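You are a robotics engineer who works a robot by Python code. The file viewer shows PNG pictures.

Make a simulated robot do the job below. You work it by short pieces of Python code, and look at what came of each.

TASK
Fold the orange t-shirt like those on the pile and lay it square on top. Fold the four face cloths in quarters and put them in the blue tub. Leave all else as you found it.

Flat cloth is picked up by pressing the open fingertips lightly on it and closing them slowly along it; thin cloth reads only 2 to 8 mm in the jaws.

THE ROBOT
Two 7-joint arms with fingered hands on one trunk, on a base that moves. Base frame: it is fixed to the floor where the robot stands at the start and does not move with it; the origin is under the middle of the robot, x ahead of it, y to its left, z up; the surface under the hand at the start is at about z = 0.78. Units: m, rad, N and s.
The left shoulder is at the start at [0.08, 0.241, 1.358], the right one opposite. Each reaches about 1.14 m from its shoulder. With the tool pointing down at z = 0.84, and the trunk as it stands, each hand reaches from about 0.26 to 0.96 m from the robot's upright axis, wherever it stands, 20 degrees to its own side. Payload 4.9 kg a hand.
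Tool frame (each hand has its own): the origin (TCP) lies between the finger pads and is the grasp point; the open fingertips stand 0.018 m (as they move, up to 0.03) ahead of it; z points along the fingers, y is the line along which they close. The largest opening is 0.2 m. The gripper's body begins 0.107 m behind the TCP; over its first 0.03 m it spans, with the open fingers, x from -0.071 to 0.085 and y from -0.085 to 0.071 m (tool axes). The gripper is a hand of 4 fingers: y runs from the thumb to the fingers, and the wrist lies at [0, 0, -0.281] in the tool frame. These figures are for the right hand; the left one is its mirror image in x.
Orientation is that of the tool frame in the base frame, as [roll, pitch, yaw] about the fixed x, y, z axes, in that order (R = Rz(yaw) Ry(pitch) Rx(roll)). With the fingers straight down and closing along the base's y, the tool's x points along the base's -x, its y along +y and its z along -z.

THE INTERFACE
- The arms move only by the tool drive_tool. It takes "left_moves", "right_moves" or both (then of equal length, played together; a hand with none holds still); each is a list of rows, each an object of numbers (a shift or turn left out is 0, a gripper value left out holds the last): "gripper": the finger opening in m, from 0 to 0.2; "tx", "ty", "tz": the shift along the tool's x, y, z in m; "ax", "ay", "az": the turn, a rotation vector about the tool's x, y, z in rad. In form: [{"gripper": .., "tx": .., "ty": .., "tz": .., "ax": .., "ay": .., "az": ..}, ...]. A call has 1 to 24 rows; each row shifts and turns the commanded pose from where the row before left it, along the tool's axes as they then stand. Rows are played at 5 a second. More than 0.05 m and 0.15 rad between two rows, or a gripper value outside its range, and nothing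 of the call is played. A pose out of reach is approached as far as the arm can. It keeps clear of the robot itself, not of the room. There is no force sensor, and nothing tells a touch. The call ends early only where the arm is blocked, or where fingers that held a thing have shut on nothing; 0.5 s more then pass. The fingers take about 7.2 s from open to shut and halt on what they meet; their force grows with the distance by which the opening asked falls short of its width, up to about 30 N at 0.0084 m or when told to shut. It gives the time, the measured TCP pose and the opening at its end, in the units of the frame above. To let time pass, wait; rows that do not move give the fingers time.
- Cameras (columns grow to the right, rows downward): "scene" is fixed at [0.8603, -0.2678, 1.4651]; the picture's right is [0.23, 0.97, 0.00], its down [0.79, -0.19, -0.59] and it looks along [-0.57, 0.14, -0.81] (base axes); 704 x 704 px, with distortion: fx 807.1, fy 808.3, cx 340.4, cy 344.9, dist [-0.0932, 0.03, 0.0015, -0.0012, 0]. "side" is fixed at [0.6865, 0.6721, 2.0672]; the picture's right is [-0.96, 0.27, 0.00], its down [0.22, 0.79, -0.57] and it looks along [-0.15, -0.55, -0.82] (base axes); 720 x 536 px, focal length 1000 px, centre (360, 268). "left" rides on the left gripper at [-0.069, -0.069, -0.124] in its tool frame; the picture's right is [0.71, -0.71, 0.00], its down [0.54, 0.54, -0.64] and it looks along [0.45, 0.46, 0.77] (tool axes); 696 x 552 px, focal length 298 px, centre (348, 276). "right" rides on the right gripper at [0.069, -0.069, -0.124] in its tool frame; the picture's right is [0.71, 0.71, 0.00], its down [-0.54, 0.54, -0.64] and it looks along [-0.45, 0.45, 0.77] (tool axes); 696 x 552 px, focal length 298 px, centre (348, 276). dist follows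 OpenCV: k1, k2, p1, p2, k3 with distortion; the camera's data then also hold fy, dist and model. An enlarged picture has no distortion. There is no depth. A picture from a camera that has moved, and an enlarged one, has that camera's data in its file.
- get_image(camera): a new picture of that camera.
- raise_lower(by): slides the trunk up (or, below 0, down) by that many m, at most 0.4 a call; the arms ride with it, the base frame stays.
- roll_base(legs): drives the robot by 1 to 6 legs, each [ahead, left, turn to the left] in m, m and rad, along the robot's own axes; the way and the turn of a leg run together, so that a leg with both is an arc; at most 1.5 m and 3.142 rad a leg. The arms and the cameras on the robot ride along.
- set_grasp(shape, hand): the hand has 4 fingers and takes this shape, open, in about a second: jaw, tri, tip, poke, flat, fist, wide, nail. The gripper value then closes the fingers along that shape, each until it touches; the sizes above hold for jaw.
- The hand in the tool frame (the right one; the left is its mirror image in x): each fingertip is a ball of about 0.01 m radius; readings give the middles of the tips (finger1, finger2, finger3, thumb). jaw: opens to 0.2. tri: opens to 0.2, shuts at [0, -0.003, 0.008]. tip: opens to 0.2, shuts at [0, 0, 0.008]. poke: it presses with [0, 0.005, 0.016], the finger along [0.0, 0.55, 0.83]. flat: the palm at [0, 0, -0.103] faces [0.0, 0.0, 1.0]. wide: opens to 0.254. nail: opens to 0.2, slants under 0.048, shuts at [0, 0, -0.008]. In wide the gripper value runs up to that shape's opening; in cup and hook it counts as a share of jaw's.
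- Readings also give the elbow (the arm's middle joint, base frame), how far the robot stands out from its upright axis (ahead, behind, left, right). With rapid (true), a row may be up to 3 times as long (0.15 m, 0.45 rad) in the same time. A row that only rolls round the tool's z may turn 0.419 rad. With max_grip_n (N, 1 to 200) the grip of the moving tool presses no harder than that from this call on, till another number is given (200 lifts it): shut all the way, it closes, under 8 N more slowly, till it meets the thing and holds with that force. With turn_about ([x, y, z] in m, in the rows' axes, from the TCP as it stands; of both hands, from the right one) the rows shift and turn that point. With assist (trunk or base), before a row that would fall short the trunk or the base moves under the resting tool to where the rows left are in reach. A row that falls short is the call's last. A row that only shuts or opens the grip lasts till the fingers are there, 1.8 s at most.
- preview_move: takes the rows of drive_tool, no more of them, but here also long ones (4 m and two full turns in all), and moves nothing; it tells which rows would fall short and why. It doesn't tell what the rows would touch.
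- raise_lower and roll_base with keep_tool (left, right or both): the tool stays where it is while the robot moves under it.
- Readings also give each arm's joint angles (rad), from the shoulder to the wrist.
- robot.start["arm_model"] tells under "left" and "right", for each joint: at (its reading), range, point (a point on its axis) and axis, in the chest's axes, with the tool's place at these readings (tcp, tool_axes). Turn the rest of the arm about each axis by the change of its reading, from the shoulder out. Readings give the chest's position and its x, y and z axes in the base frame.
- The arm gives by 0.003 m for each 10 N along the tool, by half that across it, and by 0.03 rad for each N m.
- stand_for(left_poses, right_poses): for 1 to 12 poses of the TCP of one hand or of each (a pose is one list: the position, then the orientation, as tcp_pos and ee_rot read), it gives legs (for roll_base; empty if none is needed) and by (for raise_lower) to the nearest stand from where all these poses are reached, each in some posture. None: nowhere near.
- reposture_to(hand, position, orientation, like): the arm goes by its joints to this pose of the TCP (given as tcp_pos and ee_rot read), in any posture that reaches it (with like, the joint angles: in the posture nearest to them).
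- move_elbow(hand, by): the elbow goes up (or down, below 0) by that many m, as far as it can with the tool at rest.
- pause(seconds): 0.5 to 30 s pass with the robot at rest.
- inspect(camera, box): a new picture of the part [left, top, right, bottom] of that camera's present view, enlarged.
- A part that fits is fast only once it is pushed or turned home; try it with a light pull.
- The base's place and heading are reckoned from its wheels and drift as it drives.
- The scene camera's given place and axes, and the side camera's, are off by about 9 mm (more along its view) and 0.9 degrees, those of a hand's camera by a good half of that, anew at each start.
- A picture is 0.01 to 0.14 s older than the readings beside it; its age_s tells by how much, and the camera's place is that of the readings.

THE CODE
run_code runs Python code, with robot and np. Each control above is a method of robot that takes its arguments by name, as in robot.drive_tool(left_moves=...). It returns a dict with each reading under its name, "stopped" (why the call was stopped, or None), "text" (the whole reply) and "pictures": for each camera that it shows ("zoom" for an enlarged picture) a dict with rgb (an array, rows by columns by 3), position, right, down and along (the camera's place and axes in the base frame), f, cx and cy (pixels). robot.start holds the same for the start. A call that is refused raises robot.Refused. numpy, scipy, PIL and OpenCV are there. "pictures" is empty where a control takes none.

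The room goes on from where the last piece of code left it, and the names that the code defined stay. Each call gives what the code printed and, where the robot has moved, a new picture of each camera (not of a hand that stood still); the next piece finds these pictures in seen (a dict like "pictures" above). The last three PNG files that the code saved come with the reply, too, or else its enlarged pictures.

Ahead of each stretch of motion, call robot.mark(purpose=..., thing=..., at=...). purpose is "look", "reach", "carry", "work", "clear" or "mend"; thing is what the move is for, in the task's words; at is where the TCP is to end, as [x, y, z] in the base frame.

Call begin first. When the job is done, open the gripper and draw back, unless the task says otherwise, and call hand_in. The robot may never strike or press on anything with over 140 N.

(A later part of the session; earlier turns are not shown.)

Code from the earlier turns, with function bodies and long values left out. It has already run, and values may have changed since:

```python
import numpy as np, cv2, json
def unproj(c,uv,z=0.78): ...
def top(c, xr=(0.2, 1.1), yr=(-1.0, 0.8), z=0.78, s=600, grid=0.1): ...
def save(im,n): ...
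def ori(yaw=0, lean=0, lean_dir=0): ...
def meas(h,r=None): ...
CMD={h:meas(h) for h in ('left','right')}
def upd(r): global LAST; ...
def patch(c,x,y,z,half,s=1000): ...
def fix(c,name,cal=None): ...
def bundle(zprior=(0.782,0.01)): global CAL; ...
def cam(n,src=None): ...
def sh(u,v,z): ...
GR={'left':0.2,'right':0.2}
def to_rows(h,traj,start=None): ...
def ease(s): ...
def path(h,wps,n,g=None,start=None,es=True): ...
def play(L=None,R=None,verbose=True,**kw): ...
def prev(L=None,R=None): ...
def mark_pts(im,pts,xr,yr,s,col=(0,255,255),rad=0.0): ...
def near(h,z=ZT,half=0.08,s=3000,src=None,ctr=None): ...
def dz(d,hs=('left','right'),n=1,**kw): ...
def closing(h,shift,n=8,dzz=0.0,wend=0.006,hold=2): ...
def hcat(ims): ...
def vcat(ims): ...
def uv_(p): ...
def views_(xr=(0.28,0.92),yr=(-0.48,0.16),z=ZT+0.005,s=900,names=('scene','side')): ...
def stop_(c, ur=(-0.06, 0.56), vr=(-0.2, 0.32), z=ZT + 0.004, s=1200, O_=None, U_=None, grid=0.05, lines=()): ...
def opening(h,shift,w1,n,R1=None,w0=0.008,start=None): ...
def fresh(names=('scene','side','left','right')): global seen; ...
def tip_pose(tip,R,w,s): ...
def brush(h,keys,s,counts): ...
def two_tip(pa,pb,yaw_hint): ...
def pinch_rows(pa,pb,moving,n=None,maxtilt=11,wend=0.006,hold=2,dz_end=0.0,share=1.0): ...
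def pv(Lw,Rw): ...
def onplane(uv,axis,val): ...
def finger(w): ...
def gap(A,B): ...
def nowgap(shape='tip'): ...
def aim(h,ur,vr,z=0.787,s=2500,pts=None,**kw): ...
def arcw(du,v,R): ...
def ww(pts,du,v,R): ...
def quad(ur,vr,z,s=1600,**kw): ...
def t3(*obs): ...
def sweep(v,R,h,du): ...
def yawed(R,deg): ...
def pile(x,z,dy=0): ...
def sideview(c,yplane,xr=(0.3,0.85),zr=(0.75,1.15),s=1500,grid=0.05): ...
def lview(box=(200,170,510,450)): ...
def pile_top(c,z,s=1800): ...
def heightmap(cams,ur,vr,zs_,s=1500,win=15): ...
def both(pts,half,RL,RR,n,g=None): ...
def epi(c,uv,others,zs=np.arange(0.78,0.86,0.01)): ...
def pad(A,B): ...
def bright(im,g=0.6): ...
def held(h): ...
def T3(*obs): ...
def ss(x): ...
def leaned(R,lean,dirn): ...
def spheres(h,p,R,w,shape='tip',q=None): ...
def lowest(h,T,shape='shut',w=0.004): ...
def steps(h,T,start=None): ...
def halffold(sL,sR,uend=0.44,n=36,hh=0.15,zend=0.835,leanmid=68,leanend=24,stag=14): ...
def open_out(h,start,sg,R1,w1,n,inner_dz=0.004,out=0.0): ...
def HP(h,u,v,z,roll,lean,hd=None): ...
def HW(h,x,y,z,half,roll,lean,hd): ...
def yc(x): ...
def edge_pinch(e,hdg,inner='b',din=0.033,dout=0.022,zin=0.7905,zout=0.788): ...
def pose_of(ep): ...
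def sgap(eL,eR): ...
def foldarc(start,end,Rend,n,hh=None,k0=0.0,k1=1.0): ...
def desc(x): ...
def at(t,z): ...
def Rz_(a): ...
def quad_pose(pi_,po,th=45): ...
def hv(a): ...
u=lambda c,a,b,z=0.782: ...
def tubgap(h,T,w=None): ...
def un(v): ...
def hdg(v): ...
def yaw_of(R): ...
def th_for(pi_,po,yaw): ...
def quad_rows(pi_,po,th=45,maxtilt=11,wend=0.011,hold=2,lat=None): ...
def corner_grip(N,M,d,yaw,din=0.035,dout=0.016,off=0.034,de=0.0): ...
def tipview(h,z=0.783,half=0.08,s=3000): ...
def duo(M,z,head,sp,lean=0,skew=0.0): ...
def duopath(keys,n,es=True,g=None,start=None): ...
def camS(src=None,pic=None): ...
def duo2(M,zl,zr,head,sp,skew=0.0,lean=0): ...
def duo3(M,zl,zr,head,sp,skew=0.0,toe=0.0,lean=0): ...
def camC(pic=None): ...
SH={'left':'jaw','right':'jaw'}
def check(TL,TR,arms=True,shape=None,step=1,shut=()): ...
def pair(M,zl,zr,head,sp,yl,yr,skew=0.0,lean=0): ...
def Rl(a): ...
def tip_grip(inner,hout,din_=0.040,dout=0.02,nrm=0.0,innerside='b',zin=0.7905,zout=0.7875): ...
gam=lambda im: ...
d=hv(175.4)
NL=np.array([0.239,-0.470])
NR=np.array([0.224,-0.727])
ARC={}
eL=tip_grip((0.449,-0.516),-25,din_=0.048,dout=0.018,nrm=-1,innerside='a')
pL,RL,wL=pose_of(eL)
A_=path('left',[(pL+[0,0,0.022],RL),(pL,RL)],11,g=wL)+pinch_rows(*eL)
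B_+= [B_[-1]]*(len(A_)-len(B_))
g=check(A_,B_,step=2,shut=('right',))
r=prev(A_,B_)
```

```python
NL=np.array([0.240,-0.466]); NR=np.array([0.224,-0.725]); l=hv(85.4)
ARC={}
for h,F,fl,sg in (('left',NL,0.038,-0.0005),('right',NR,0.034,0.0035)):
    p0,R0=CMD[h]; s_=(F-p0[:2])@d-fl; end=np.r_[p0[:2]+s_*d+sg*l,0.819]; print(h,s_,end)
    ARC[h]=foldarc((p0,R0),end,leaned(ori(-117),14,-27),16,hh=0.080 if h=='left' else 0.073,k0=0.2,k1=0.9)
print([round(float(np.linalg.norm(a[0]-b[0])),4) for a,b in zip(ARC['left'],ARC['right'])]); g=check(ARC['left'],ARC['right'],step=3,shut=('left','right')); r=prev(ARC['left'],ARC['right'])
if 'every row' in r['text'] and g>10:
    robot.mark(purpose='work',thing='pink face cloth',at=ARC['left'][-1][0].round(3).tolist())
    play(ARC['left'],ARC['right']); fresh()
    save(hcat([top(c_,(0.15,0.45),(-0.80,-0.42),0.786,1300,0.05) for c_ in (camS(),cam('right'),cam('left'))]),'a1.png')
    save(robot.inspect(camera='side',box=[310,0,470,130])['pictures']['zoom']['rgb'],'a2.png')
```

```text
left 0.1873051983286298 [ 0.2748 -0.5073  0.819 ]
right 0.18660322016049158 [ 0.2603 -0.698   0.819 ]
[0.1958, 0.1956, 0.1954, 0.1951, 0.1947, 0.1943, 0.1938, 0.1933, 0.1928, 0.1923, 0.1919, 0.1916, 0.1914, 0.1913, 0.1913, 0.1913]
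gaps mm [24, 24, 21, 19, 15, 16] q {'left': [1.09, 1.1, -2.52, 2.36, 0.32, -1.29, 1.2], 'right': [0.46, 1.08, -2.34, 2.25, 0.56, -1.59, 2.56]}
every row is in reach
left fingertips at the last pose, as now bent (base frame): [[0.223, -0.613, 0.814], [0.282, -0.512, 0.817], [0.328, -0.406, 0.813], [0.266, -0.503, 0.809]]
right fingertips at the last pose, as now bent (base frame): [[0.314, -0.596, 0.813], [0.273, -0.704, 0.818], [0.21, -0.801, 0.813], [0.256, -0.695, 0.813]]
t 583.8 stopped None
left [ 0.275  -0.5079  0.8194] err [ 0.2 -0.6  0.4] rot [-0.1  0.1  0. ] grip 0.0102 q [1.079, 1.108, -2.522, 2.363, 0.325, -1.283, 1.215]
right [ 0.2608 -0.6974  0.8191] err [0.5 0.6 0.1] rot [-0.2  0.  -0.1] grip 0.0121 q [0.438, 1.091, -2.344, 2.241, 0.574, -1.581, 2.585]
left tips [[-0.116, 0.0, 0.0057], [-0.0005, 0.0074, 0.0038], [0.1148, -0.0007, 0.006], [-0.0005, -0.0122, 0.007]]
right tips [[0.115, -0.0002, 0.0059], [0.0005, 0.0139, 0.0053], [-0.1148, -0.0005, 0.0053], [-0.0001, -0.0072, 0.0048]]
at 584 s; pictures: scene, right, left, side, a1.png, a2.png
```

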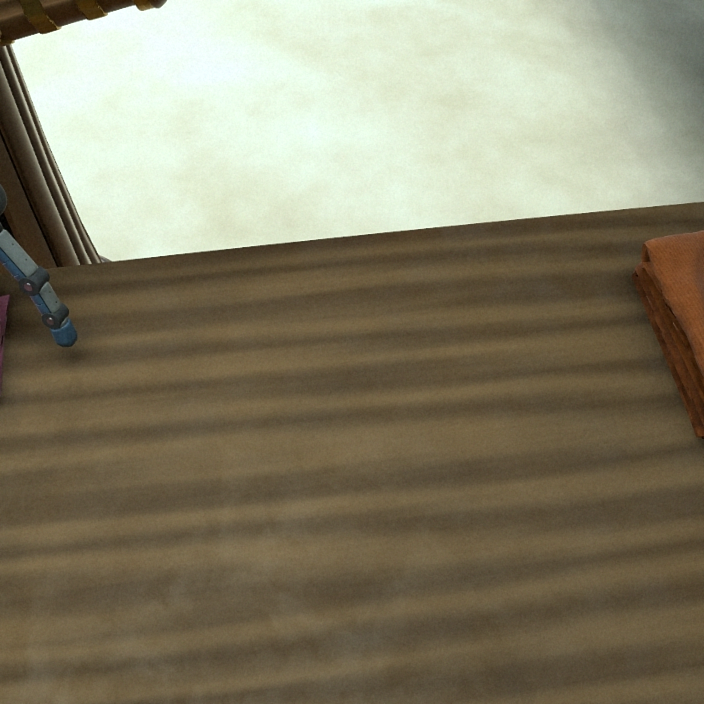

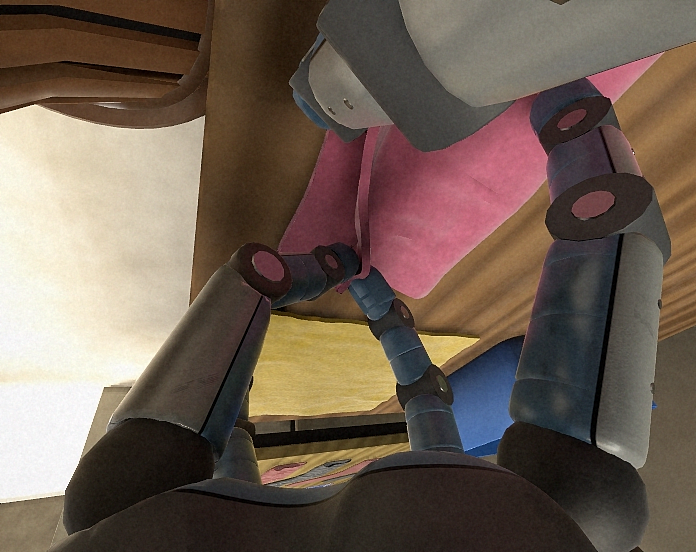

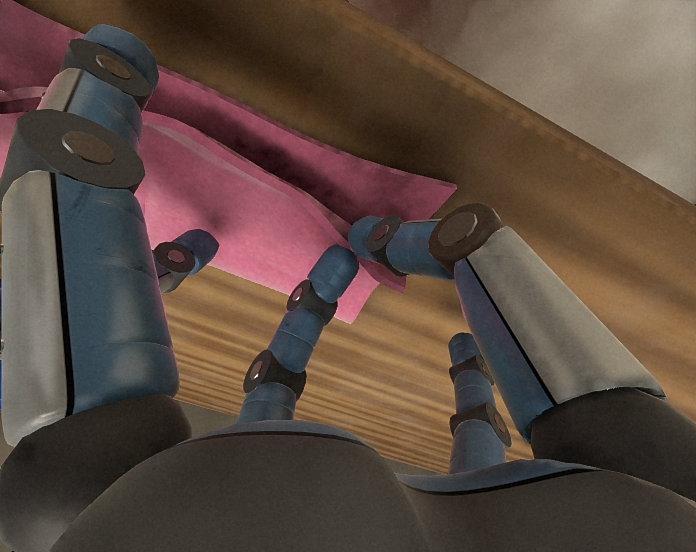

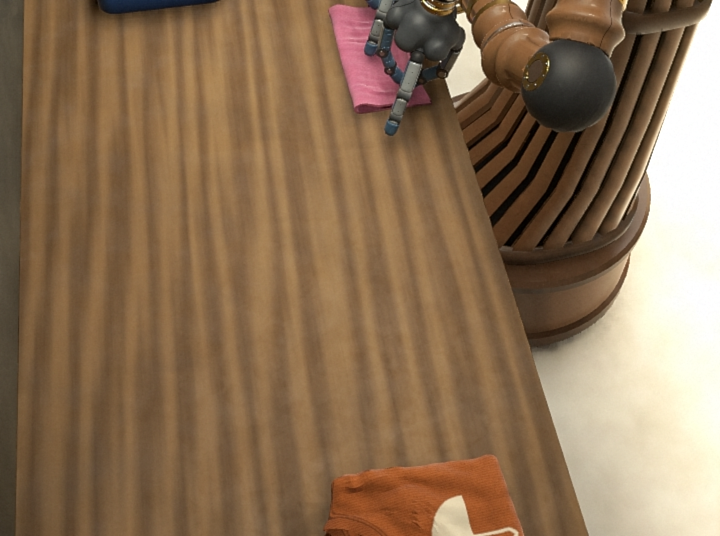

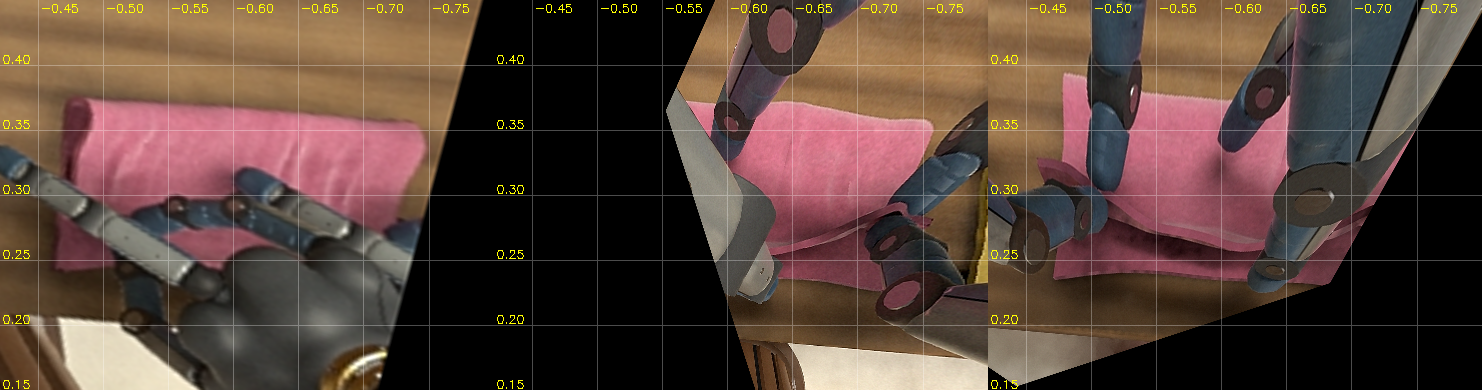

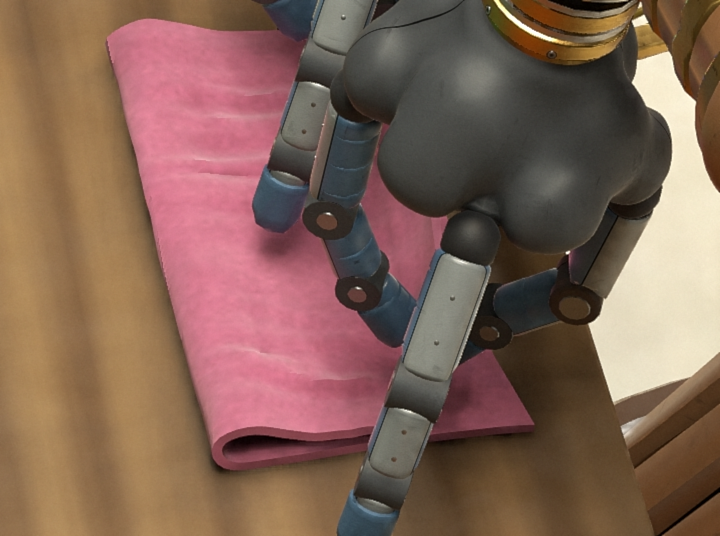

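```python
d3=np.r_[d,0]; l3=np.r_[l,0]; Re=leaned(ori(-117),14,-27); fw=np.r_[hv(153),0]
TL=path('left',[(CMD['left'][0]+0.012*d3+[0,0,-0.002],Re)],2); TR=path('right',[(CMD['right'][0]+0.008*d3+[0,0,-0.002],Re)],2)
TL+=opening('left',0.024*fw+0.004*l3,0.034,5,R1=leaned(ori(-117),8,-27),start=TL[-1][:2])
TR+=opening('right',0.024*fw-0.012*l3,0.034,5,R1=leaned(ori(-117),8,-27),start=TR[-1][:2])
pl=TL[-1][0]; pr=TR[-1][0]
TL+=path('left',[(pl+0.012*d3+0.004*l3+[0,0,0.002],leaned(ori(-117),4,-27)),(pl+0.012*d3+0.025*l3+[0,0,0.04],ori(-120)),((0.285,-0.44,0.90),ori(-150))],10,start=TL[-1][:2])
TR+=path('right',[(pr+0.012*d3-0.006*l3+[0,0,0.002],leaned(ori(-117),4,-27)),(pr+0.012*d3-0.03*l3+[0,0,0.04],ori(-115)),((0.30,-0.82,0.92),ori(-90))],10,start=TR[-1][:2])
print(steps('left',TL),steps('right',TR)); print(lowest('right',TR,'tip'))
g=check(TL,TR,step=1); r=prev(TL,TR)
if 'every row' in r['text'] and g>8:
    robot.mark(purpose='work',thing='pink face cloth',at=TL[6][0].round(3).tolist())
    play(TL,TR); fresh()
    save(robot.inspect(camera='side',box=[310,0,470,130])['pictures']['zoom']['rgb'],'a2.png')
    save(hcat([top(c_,(0.15,0.45),(-0.80,-0.42),0.786,1300,0.05) for c_ in (camS(),cam('right'),cam('left'))]),'a1.png')
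```

```text
(np.float64(0.031), np.float64(0.093)) (np.float64(0.026), np.float64(0.083))
[0.797, 0.796, 0.795, 0.795, 0.795, 0.795, 0.795, 0.796, 0.802, 0.825, 0.845, 0.861, 0.876, 0.887, 0.895, 0.9, 0.902]
gaps mm [10, 9, 12, 15, 18, 22, 25, 30, 39, 58, 87, 100, 114, 127, 139, 149, 156] q {'left': [0.93, 1.47, -2.36, 2.44, 0.86, -1.19, 0.65], 'right': [0.73, 1.61, -2.36, 2.44, 0.93, -1.06, 1.87]}
every row is in reach
left fingertips at the last pose, as now bent (base frame): [[0.184, -0.499, 0.894], [0.289, -0.448, 0.896], [0.384, -0.383, 0.894], [0.279, -0.43, 0.893]]
right fingertips at the last pose, as now bent (base frame): [[0.3, -0.705, 0.914], [0.313, -0.82, 0.915], [0.3, -0.935, 0.914], [0.293, -0.82, 0.915]]
t 587.5 stopped None
left [ 0.2848 -0.4405  0.9001] err [-0.2 -0.5  0.1] rot [-0.2 -0.1  0. ] grip 0.0332 q [0.93, 1.475, -2.37, 2.445, 0.846, -1.175, 0.653]
right [ 0.3006 -0.8194  0.92  ] err [0.6 0.6 0. ] rot [0.2 0.2 0.1] grip 0.0332 q [0.726, 1.604, -2.363, 2.438, 0.932, -1.061, 1.873]
left tips [[-0.1452, 0.0001, -0.0116], [0.0, 0.0265, 0.0079], [0.1441, -0.0002, -0.0111], [-0.0004, -0.0269, 0.0077]]
right tips [[0.1455, -0.0001, -0.0123], [-0.0002, 0.0272, 0.0081], [-0.1457, 0.0003, -0.0133], [-0.0004, -0.0269, 0.0078]]
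at 588 s; pictures: scene, right, left, side, a2.png, a1.png
```

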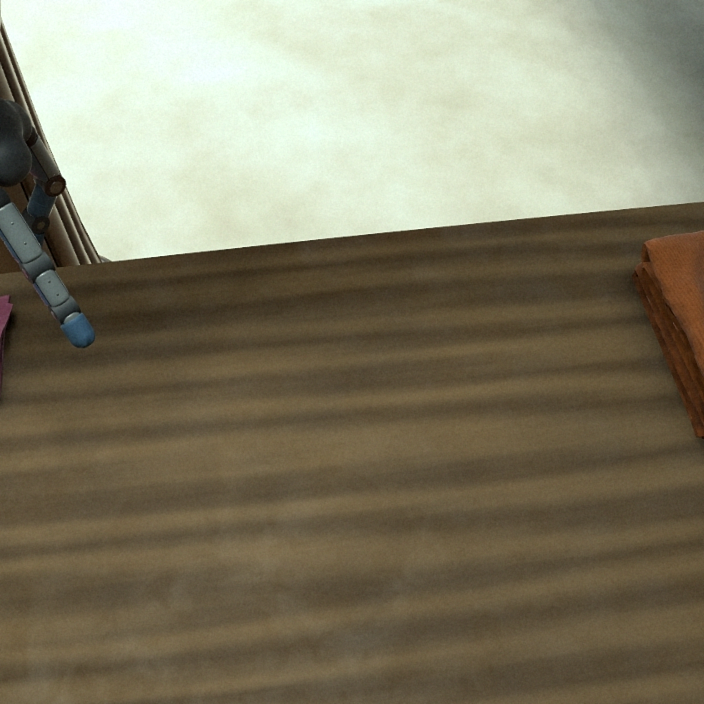

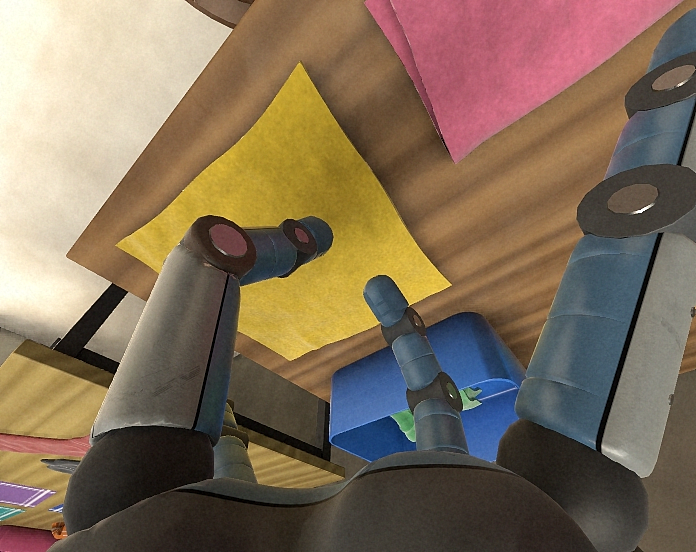

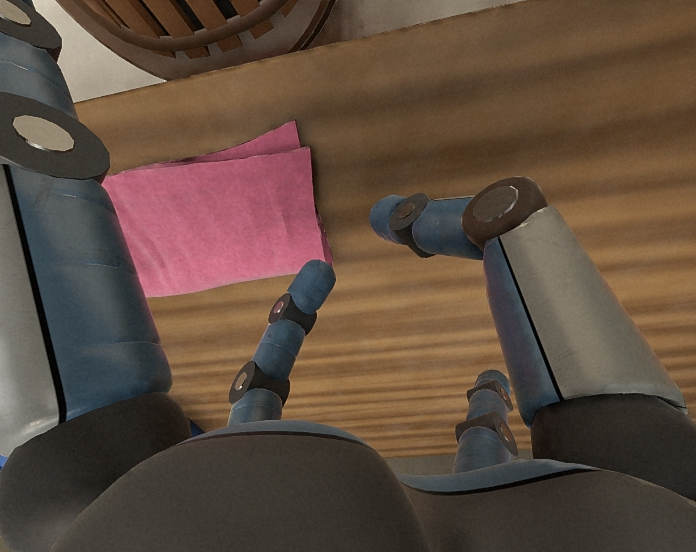

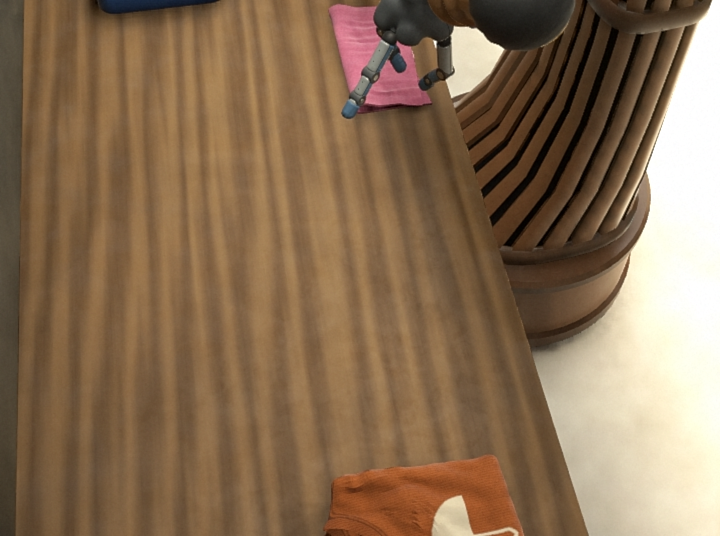

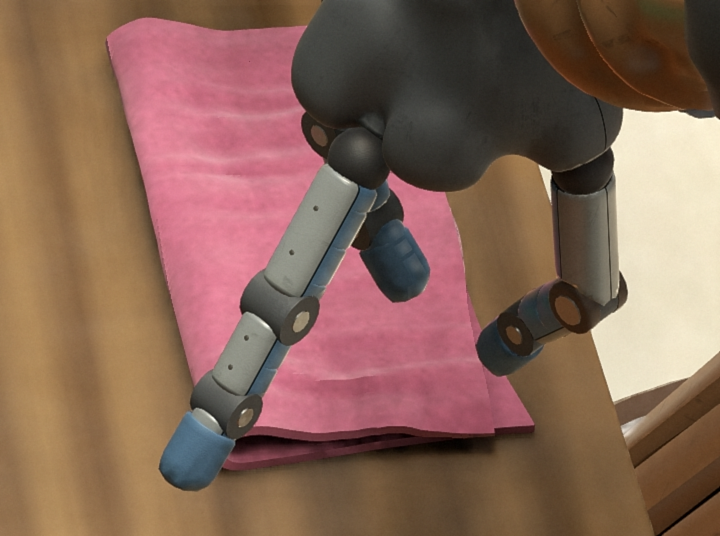

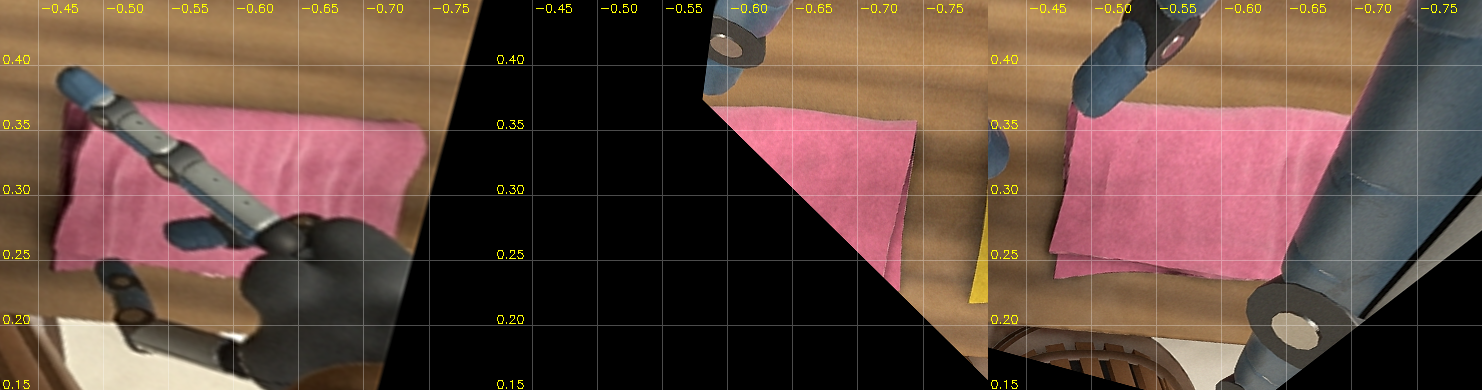

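```python
eL_=np.array([0.309,-0.4755]); eR_=np.array([0.292,-0.737]); d=un(eR_-eL_); hd=hdg(d); print(hd)
ep=edge_pinch(eL_,hd,'b',din=0.051,dout=0.019,zin=0.7930,zout=0.787)
p,R,w=pose_of(ep); print(p,w,yaw_of(R))
TL=path('left',[(p+[0,0.004,0.045],R),(p+[0,0,0.012],R),(p,R)],10,g=w)+pinch_rows(*ep,maxtilt=15)
SH['right']='jaw'; GR['right']=0.2
TR=path('right',[((0.33,-1.0,0.93),ori(-50))],len(TL),g=0.0705)
print(len(TL),steps('left',TL),steps('right',TR))
g=check(TL,TR,step=3); r=prev(TL,TR)
if 'every row' in r['text'] and g>10:
    robot.mark(purpose='reach',thing='pink face cloth',at=p.round(3).tolist())
    upd(robot.set_grasp(shape='jaw',hand='right')); GR['right']=0.2
    play(TL,TR); fresh(); print(held('left'))
    save(robot.inspect(camera='left',box=[230,140,490,350])['pictures']['zoom']['rgb'],'a2.png')
    save(hcat([top(c_,(0.15,0.45),(-0.80,-0.42),0.786,1300,0.05) for c_ in (camS(),cam('right'),cam('left'))]),'a1.png')
```

```text
-93.71953942906627
[ 0.308  -0.4908  0.798 ] 0.05025667228100118 -183.7195394290663
23 (np.float64(0.023), np.float64(0.094)) (np.float64(0.01), np.float64(0.039))
gaps mm [194, 191, 205, 246, 285, 321, 352, 352, 352] q {'left': [0.78, 1.39, -2.51, 2.18, 0.73, -0.76, 0.13], 'right': [0.98, 1.9, -2.57, 2.37, 0.99, -0.66, 0.81]}
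every row is in reach
left fingertips at the last pose, as now bent (base frame): [[0.162, -0.501, 0.809], [0.305, -0.54, 0.796], [0.45, -0.519, 0.808], [0.308, -0.488, 0.784]]
right fingertips at the last pose, as now bent (base frame): [[0.236, -0.888, 0.943], [0.351, -0.982, 0.922], [0.424, -1.112, 0.943], [0.309, -1.017, 0.922]]
t 593.6 stopped None
left [ 0.3069 -0.5131  0.7998] err [ 0.3 -1.2  2. ] rot [-0.  -0.1  0.1] grip 0.017 q [0.831, 1.353, -2.484, 2.185, 0.745, -0.806, 0.061]
right [ 0.3297 -0.9998  0.9302] err [-0.3  0.2  0.2] rot [ 0.2  0.  -0.1] grip 0.071 q [1.222, 1.709, -2.353, 2.372, 1.047, -0.942, 0.574]
left tips [[-0.1157, -0.0003, 0.0055], [0.0002, 0.0094, 0.0036], [0.1286, 0.0006, 0.0011], [-0.0002, -0.0119, 0.0051]]
right tips [[0.0425, 0.0002, 0.0066], [0.0005, 0.0445, 0.0067], [-0.0432, 0.0004, 0.0071], [-0.0006, -0.043, 0.0068]]
True
at 594 s; pictures: scene, right, left, side, a2.png, a1.png
```

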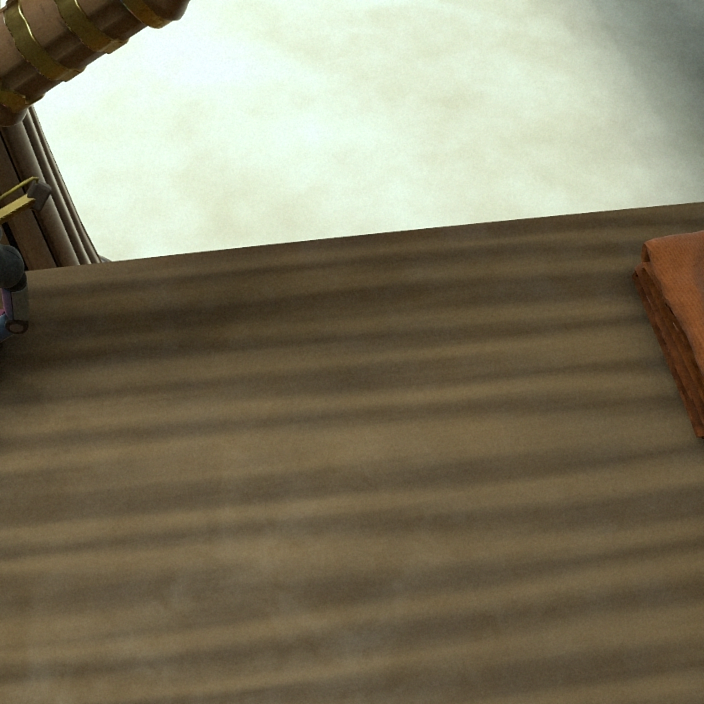

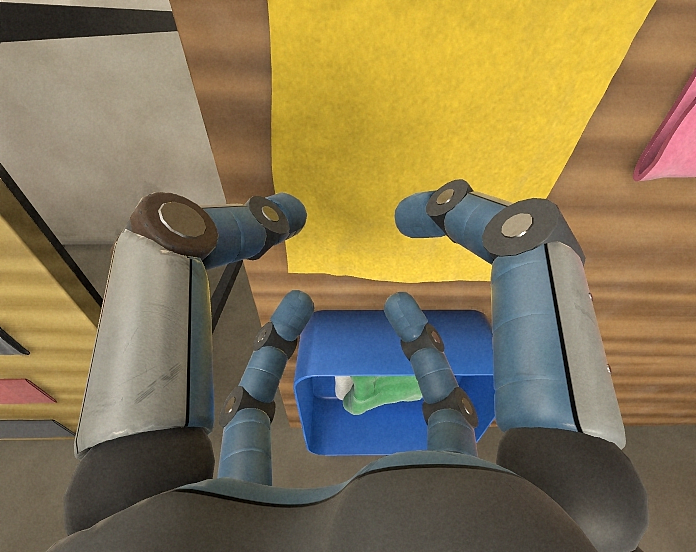

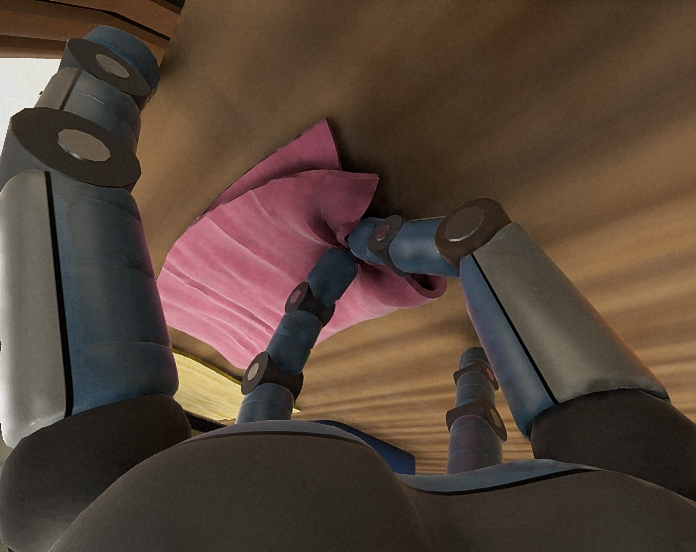

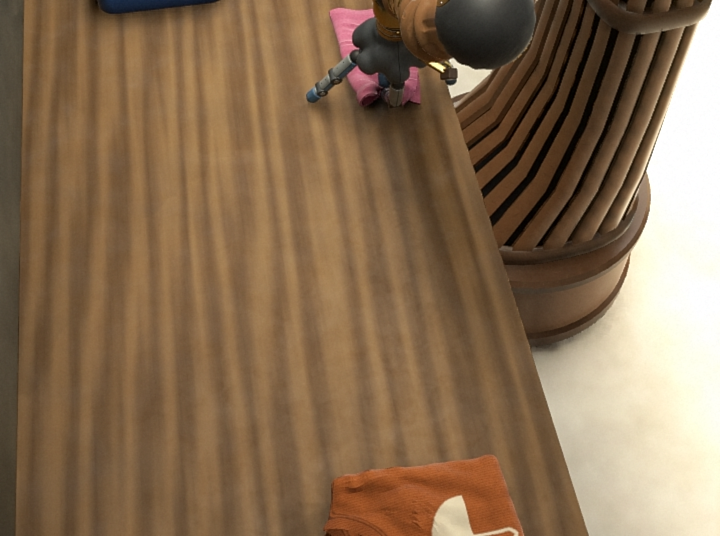

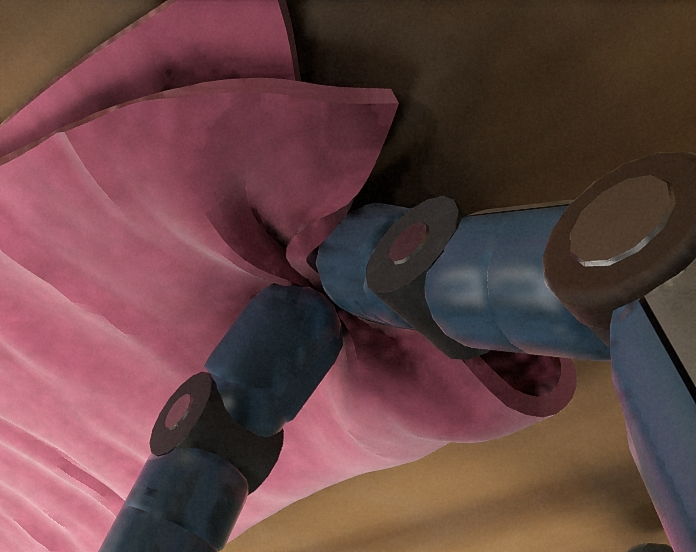

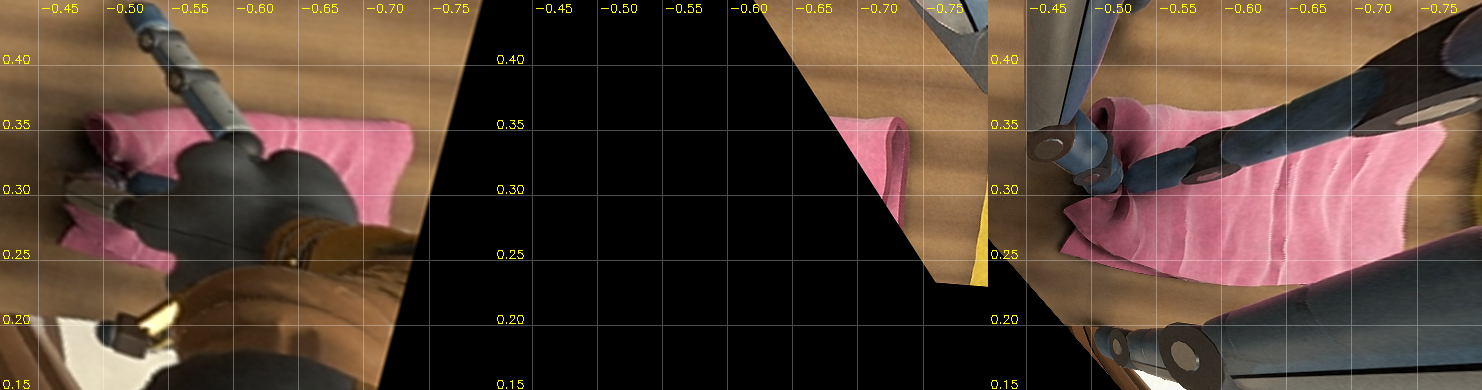

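```python
p0,R0=CMD['left']; eR_=np.array([0.292,-0.731]); d=un(eR_-p0[:2]); hd=hdg(d); print(hd,np.linalg.norm(eR_-p0[:2]))
Ry=ori(hd-90); Re=leaned(Ry,14,hd+180); d3=np.r_[d,0]
end=np.r_[eR_-0.060*d,0.822]
ARC=foldarc((p0,R0),end,Re,14,hh=0.070,k0=0.15,k1=0.8)
g=check(ARC,None,step=3,shut=('left',)); r=prev(ARC,None)
if g>15 and 'every row' in r['text']:
    robot.mark(purpose='work',thing='pink face cloth',at=end.round(3).tolist())
    play(ARC[:5],None); fresh()
    save(robot.inspect(camera='left',box=[170,60,540,360])['pictures']['zoom']['rgb'],'a2.png')
    save(robot.inspect(camera='side',box=[310,0,470,130])['pictures']['zoom']['rgb'],'a1.png')
```

```text
-93.8211132628968 0.219560246844036
gaps mm [352, 352, 266, 179, 155, 153] q {'left': [0.1, 1.26, -2.18, 1.95, 1.11, -1.39, 0.39], 'right': [1.22, 1.71, -2.35, 2.37, 1.05, -0.94, 0.57]}
every row is in reach
left fingertips at the last pose, as now bent (base frame): [[0.181, -0.663, 0.816], [0.296, -0.68, 0.817], [0.425, -0.68, 0.821], [0.297, -0.659, 0.82]]
t 595.9 stopped None
left [ 0.3044 -0.5483  0.8633] err [ 0.2  0.1 -1. ] rot [-0.1  0.   0.1] grip 0.0167 q [0.724, 1.396, -2.351, 2.304, 0.838, -1.007, 0.178]
right [ 0.3296 -1.      0.9299] err [-0.4  0.  -0.1] rot [ 0.2  0.  -0.1] grip 0.071 q [1.222, 1.709, -2.353, 2.374, 1.045, -0.942, 0.576]
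left tips [[-0.1157, -0.0003, 0.0055], [0.0002, 0.0085, 0.003], [0.1286, 0.0006, 0.0011], [-0.0002, -0.0119, 0.0051]]
at 596 s; pictures: scene, left, side, a2.png, a1.png
```

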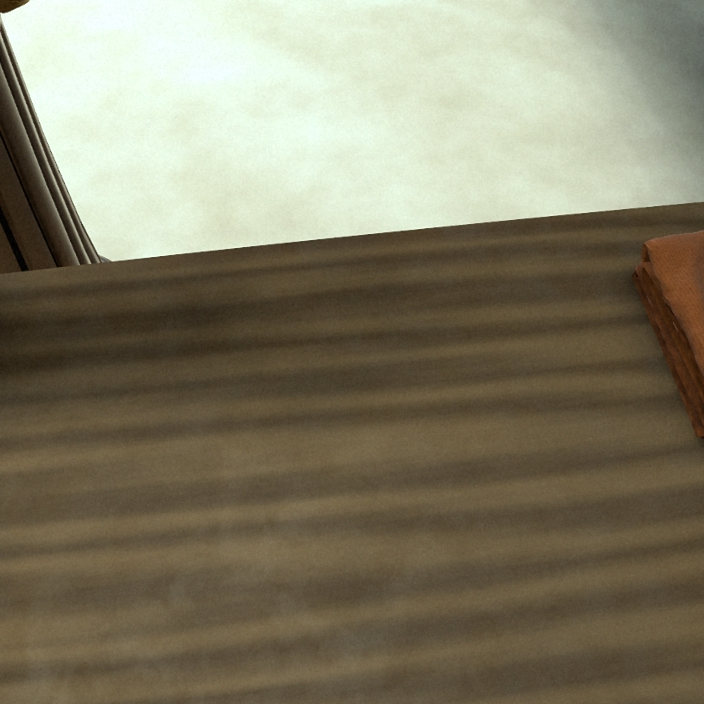

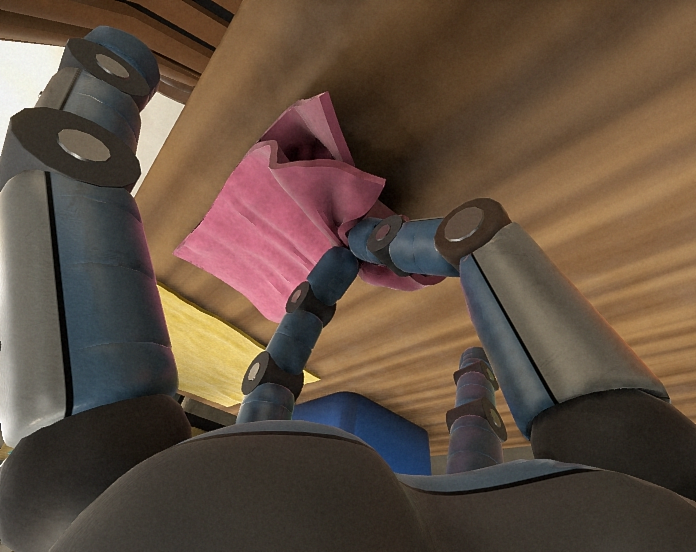

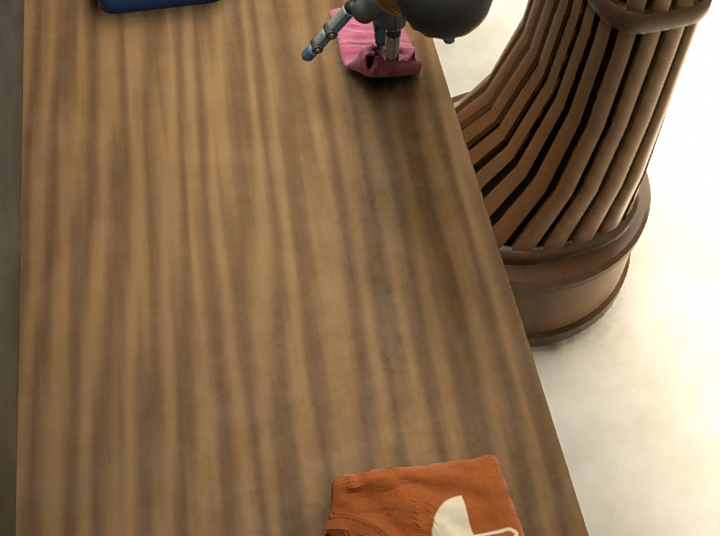

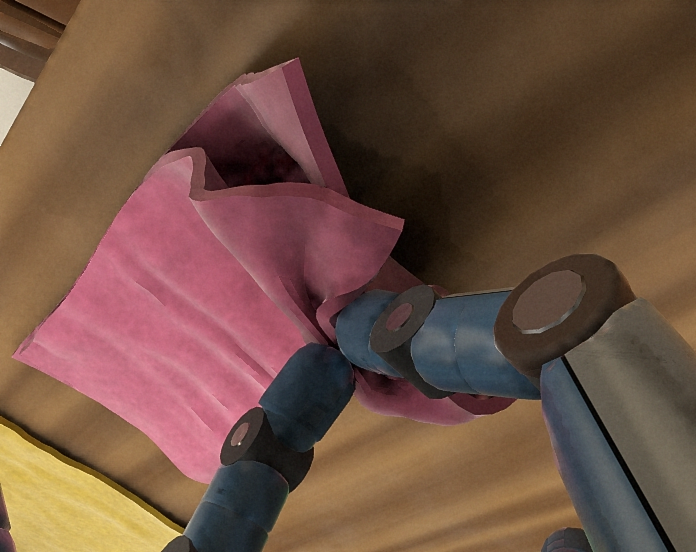

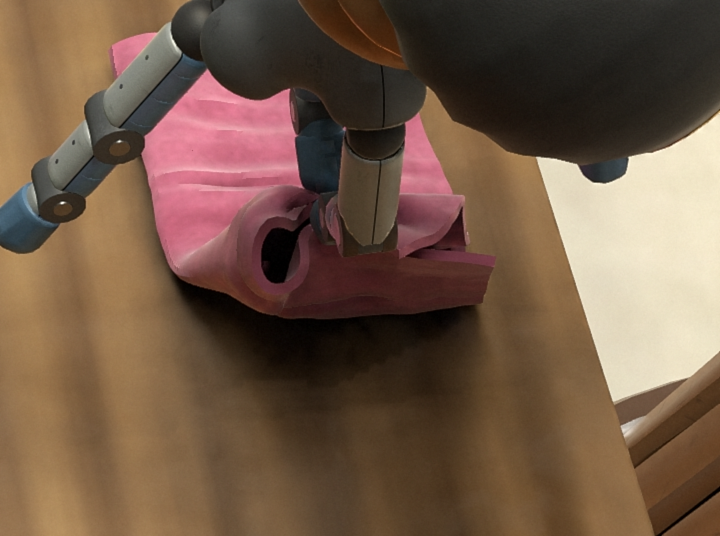

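```python
play(ARC[5:10],None); fresh()
save(robot.inspect(camera='left',box=[170,30,540,360])['pictures']['zoom']['rgb'],'a2.png')
save(robot.inspect(camera='side',box=[310,0,470,130])['pictures']['zoom']['rgb'],'a1.png')
```

```text
t 597.4 stopped None
left [ 0.2974 -0.6514  0.863 ] err [ 0.  -0.7 -0.2] rot [0.3 0.1 0.1] grip 0.0164 q [0.178, 1.299, -2.147, 2.061, 1.129, -1.452, 0.394]
right [ 0.3299 -1.0004  0.9299] err [-0.1 -0.4 -0.1] rot [ 0.2  0.  -0.1] grip 0.071 q [1.222, 1.709, -2.353, 2.374, 1.047, -0.944, 0.576]
left tips [[-0.1157, -0.0003, 0.0055], [0.0002, 0.0073, 0.0026], [0.1286, 0.0006, 0.0011], [-0.0002, -0.0119, 0.0051]]
at 597 s; pictures: scene, left, side, a2.png, a1.png
```

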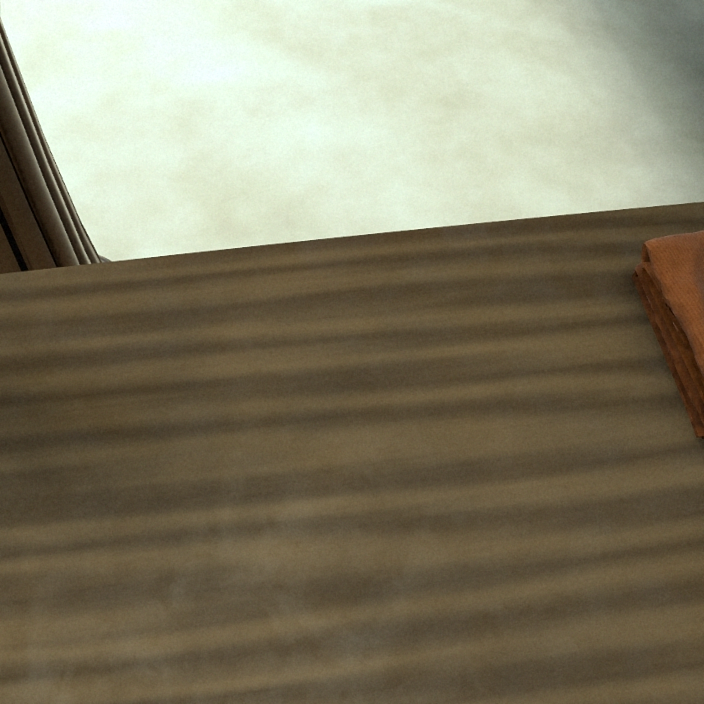

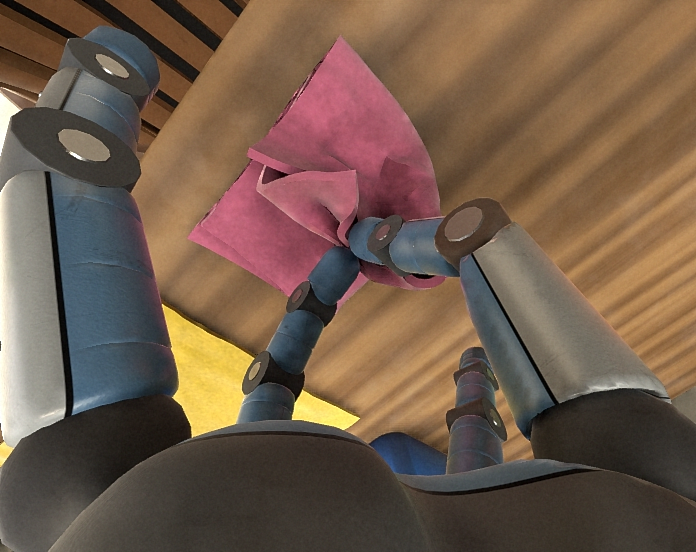

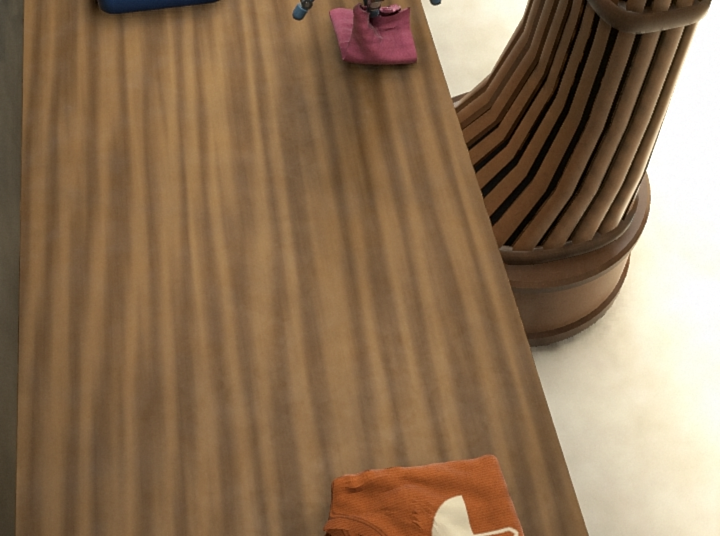

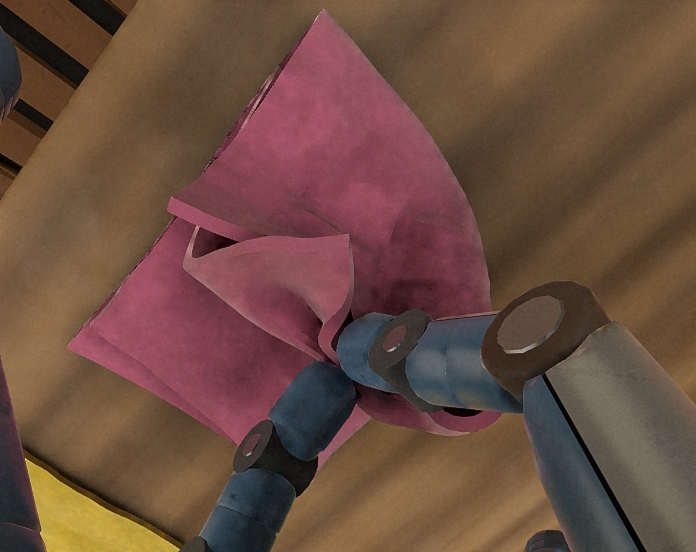

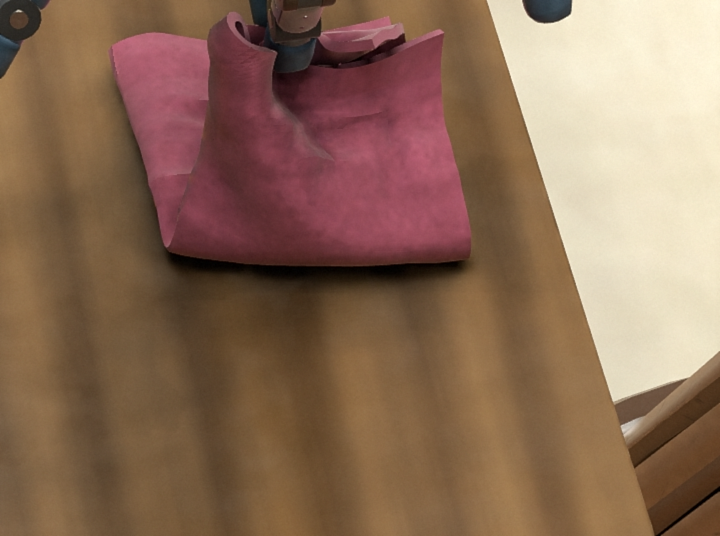

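```python
save(hcat([top(c_,(0.15,0.45),(-0.80,-0.50),0.79,1700,0.05) for c_ in (camS(),cam('right'),cam('left'))]),'a1.png')
cS=camS(); cL=cam('left')
print(unproj(cL,np.array([339,37.]),0.795).round(3),unproj(cS,np.array([415,63.]),0.785).round(3),unproj(cS,np.array([347,62.]),0.785).round(3),unproj(cL,np.array([188,238.]),0.783).round(3))
T3((cL,(248,152)),(cS,(410,7.5)))
```

```text
[ 0.236 -0.572  0.795] [ 0.24  -0.562  0.785] [ 0.357 -0.596  0.785] [ 0.226 -0.732  0.783]
[ 0.2287 -0.6445  0.8403] uv [0.2287 0.6445] [array([-1.9, -2.8]), array([-0.8, -0.1])]
at 597 s; pictures: a1.png
```

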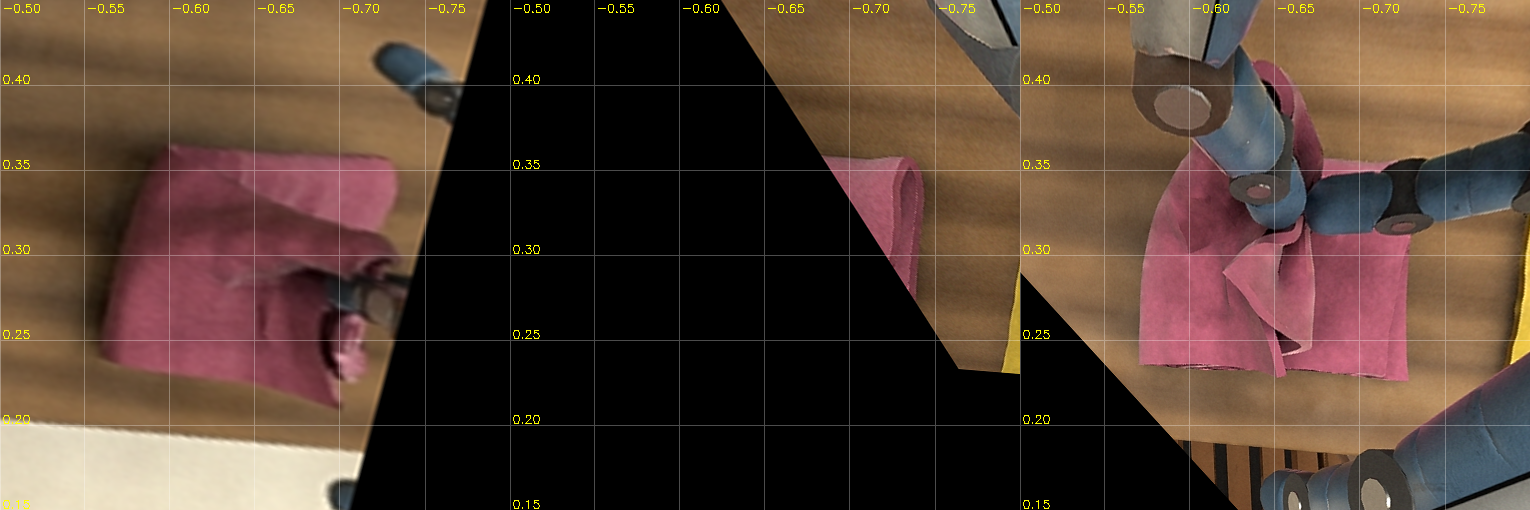

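```python
TL=path('left',[((0.297,-0.69,0.85),Re),((0.296,-0.708,0.826),Re)],6)
g=check(TL,None,step=2,shut=('left',)); r=prev(TL,None)
if g>15 and 'every row' in r['text']:
    play(TL,None); fresh()
    save(robot.inspect(camera='left',box=[170,0,560,340])['pictures']['zoom']['rgb'],'a2.png')
    save(robot.inspect(camera='side',box=[310,0,450,100])['pictures']['zoom']['rgb'],'a1.png')
    save(hcat([top(c_,(0.15,0.45),(-0.80,-0.50),0.79,1700,0.05) for c_ in (camS(),cam('right'),cam('left'))]),'a3.png')
```

```text
gaps mm [170, 144, 123, 117] q {'left': [0.05, 1.23, -2.11, 1.89, 1.13, -1.43, 0.37], 'right': [1.22, 1.71, -2.35, 2.37, 1.05, -0.94, 0.57]}
every row is in reach
left fingertips at the last pose, as now bent (base frame): [[0.181, -0.7, 0.82], [0.296, -0.716, 0.822], [0.425, -0.717, 0.825], [0.297, -0.696, 0.824]]
t 599.7 stopped None
left [ 0.2964 -0.7091  0.8256] err [ 0.4 -1.1 -0.4] rot [-0.1  0.   0.1] grip 0.0164 q [0.047, 1.225, -2.115, 1.892, 1.131, -1.431, 0.377]
right [ 0.3299 -1.0005  0.9298] err [-0.1 -0.5 -0.2] rot [ 0.2  0.  -0.1] grip 0.071 q [1.222, 1.709, -2.353, 2.374, 1.047, -0.944, 0.576]
left tips [[-0.1157, -0.0003, 0.0055], [0.0002, 0.0073, 0.0026], [0.1286, 0.0006, 0.0011], [-0.0002, -0.0119, 0.0051]]
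at 600 s; pictures: scene, left, side, a2.png, a1.png, a3.png
```

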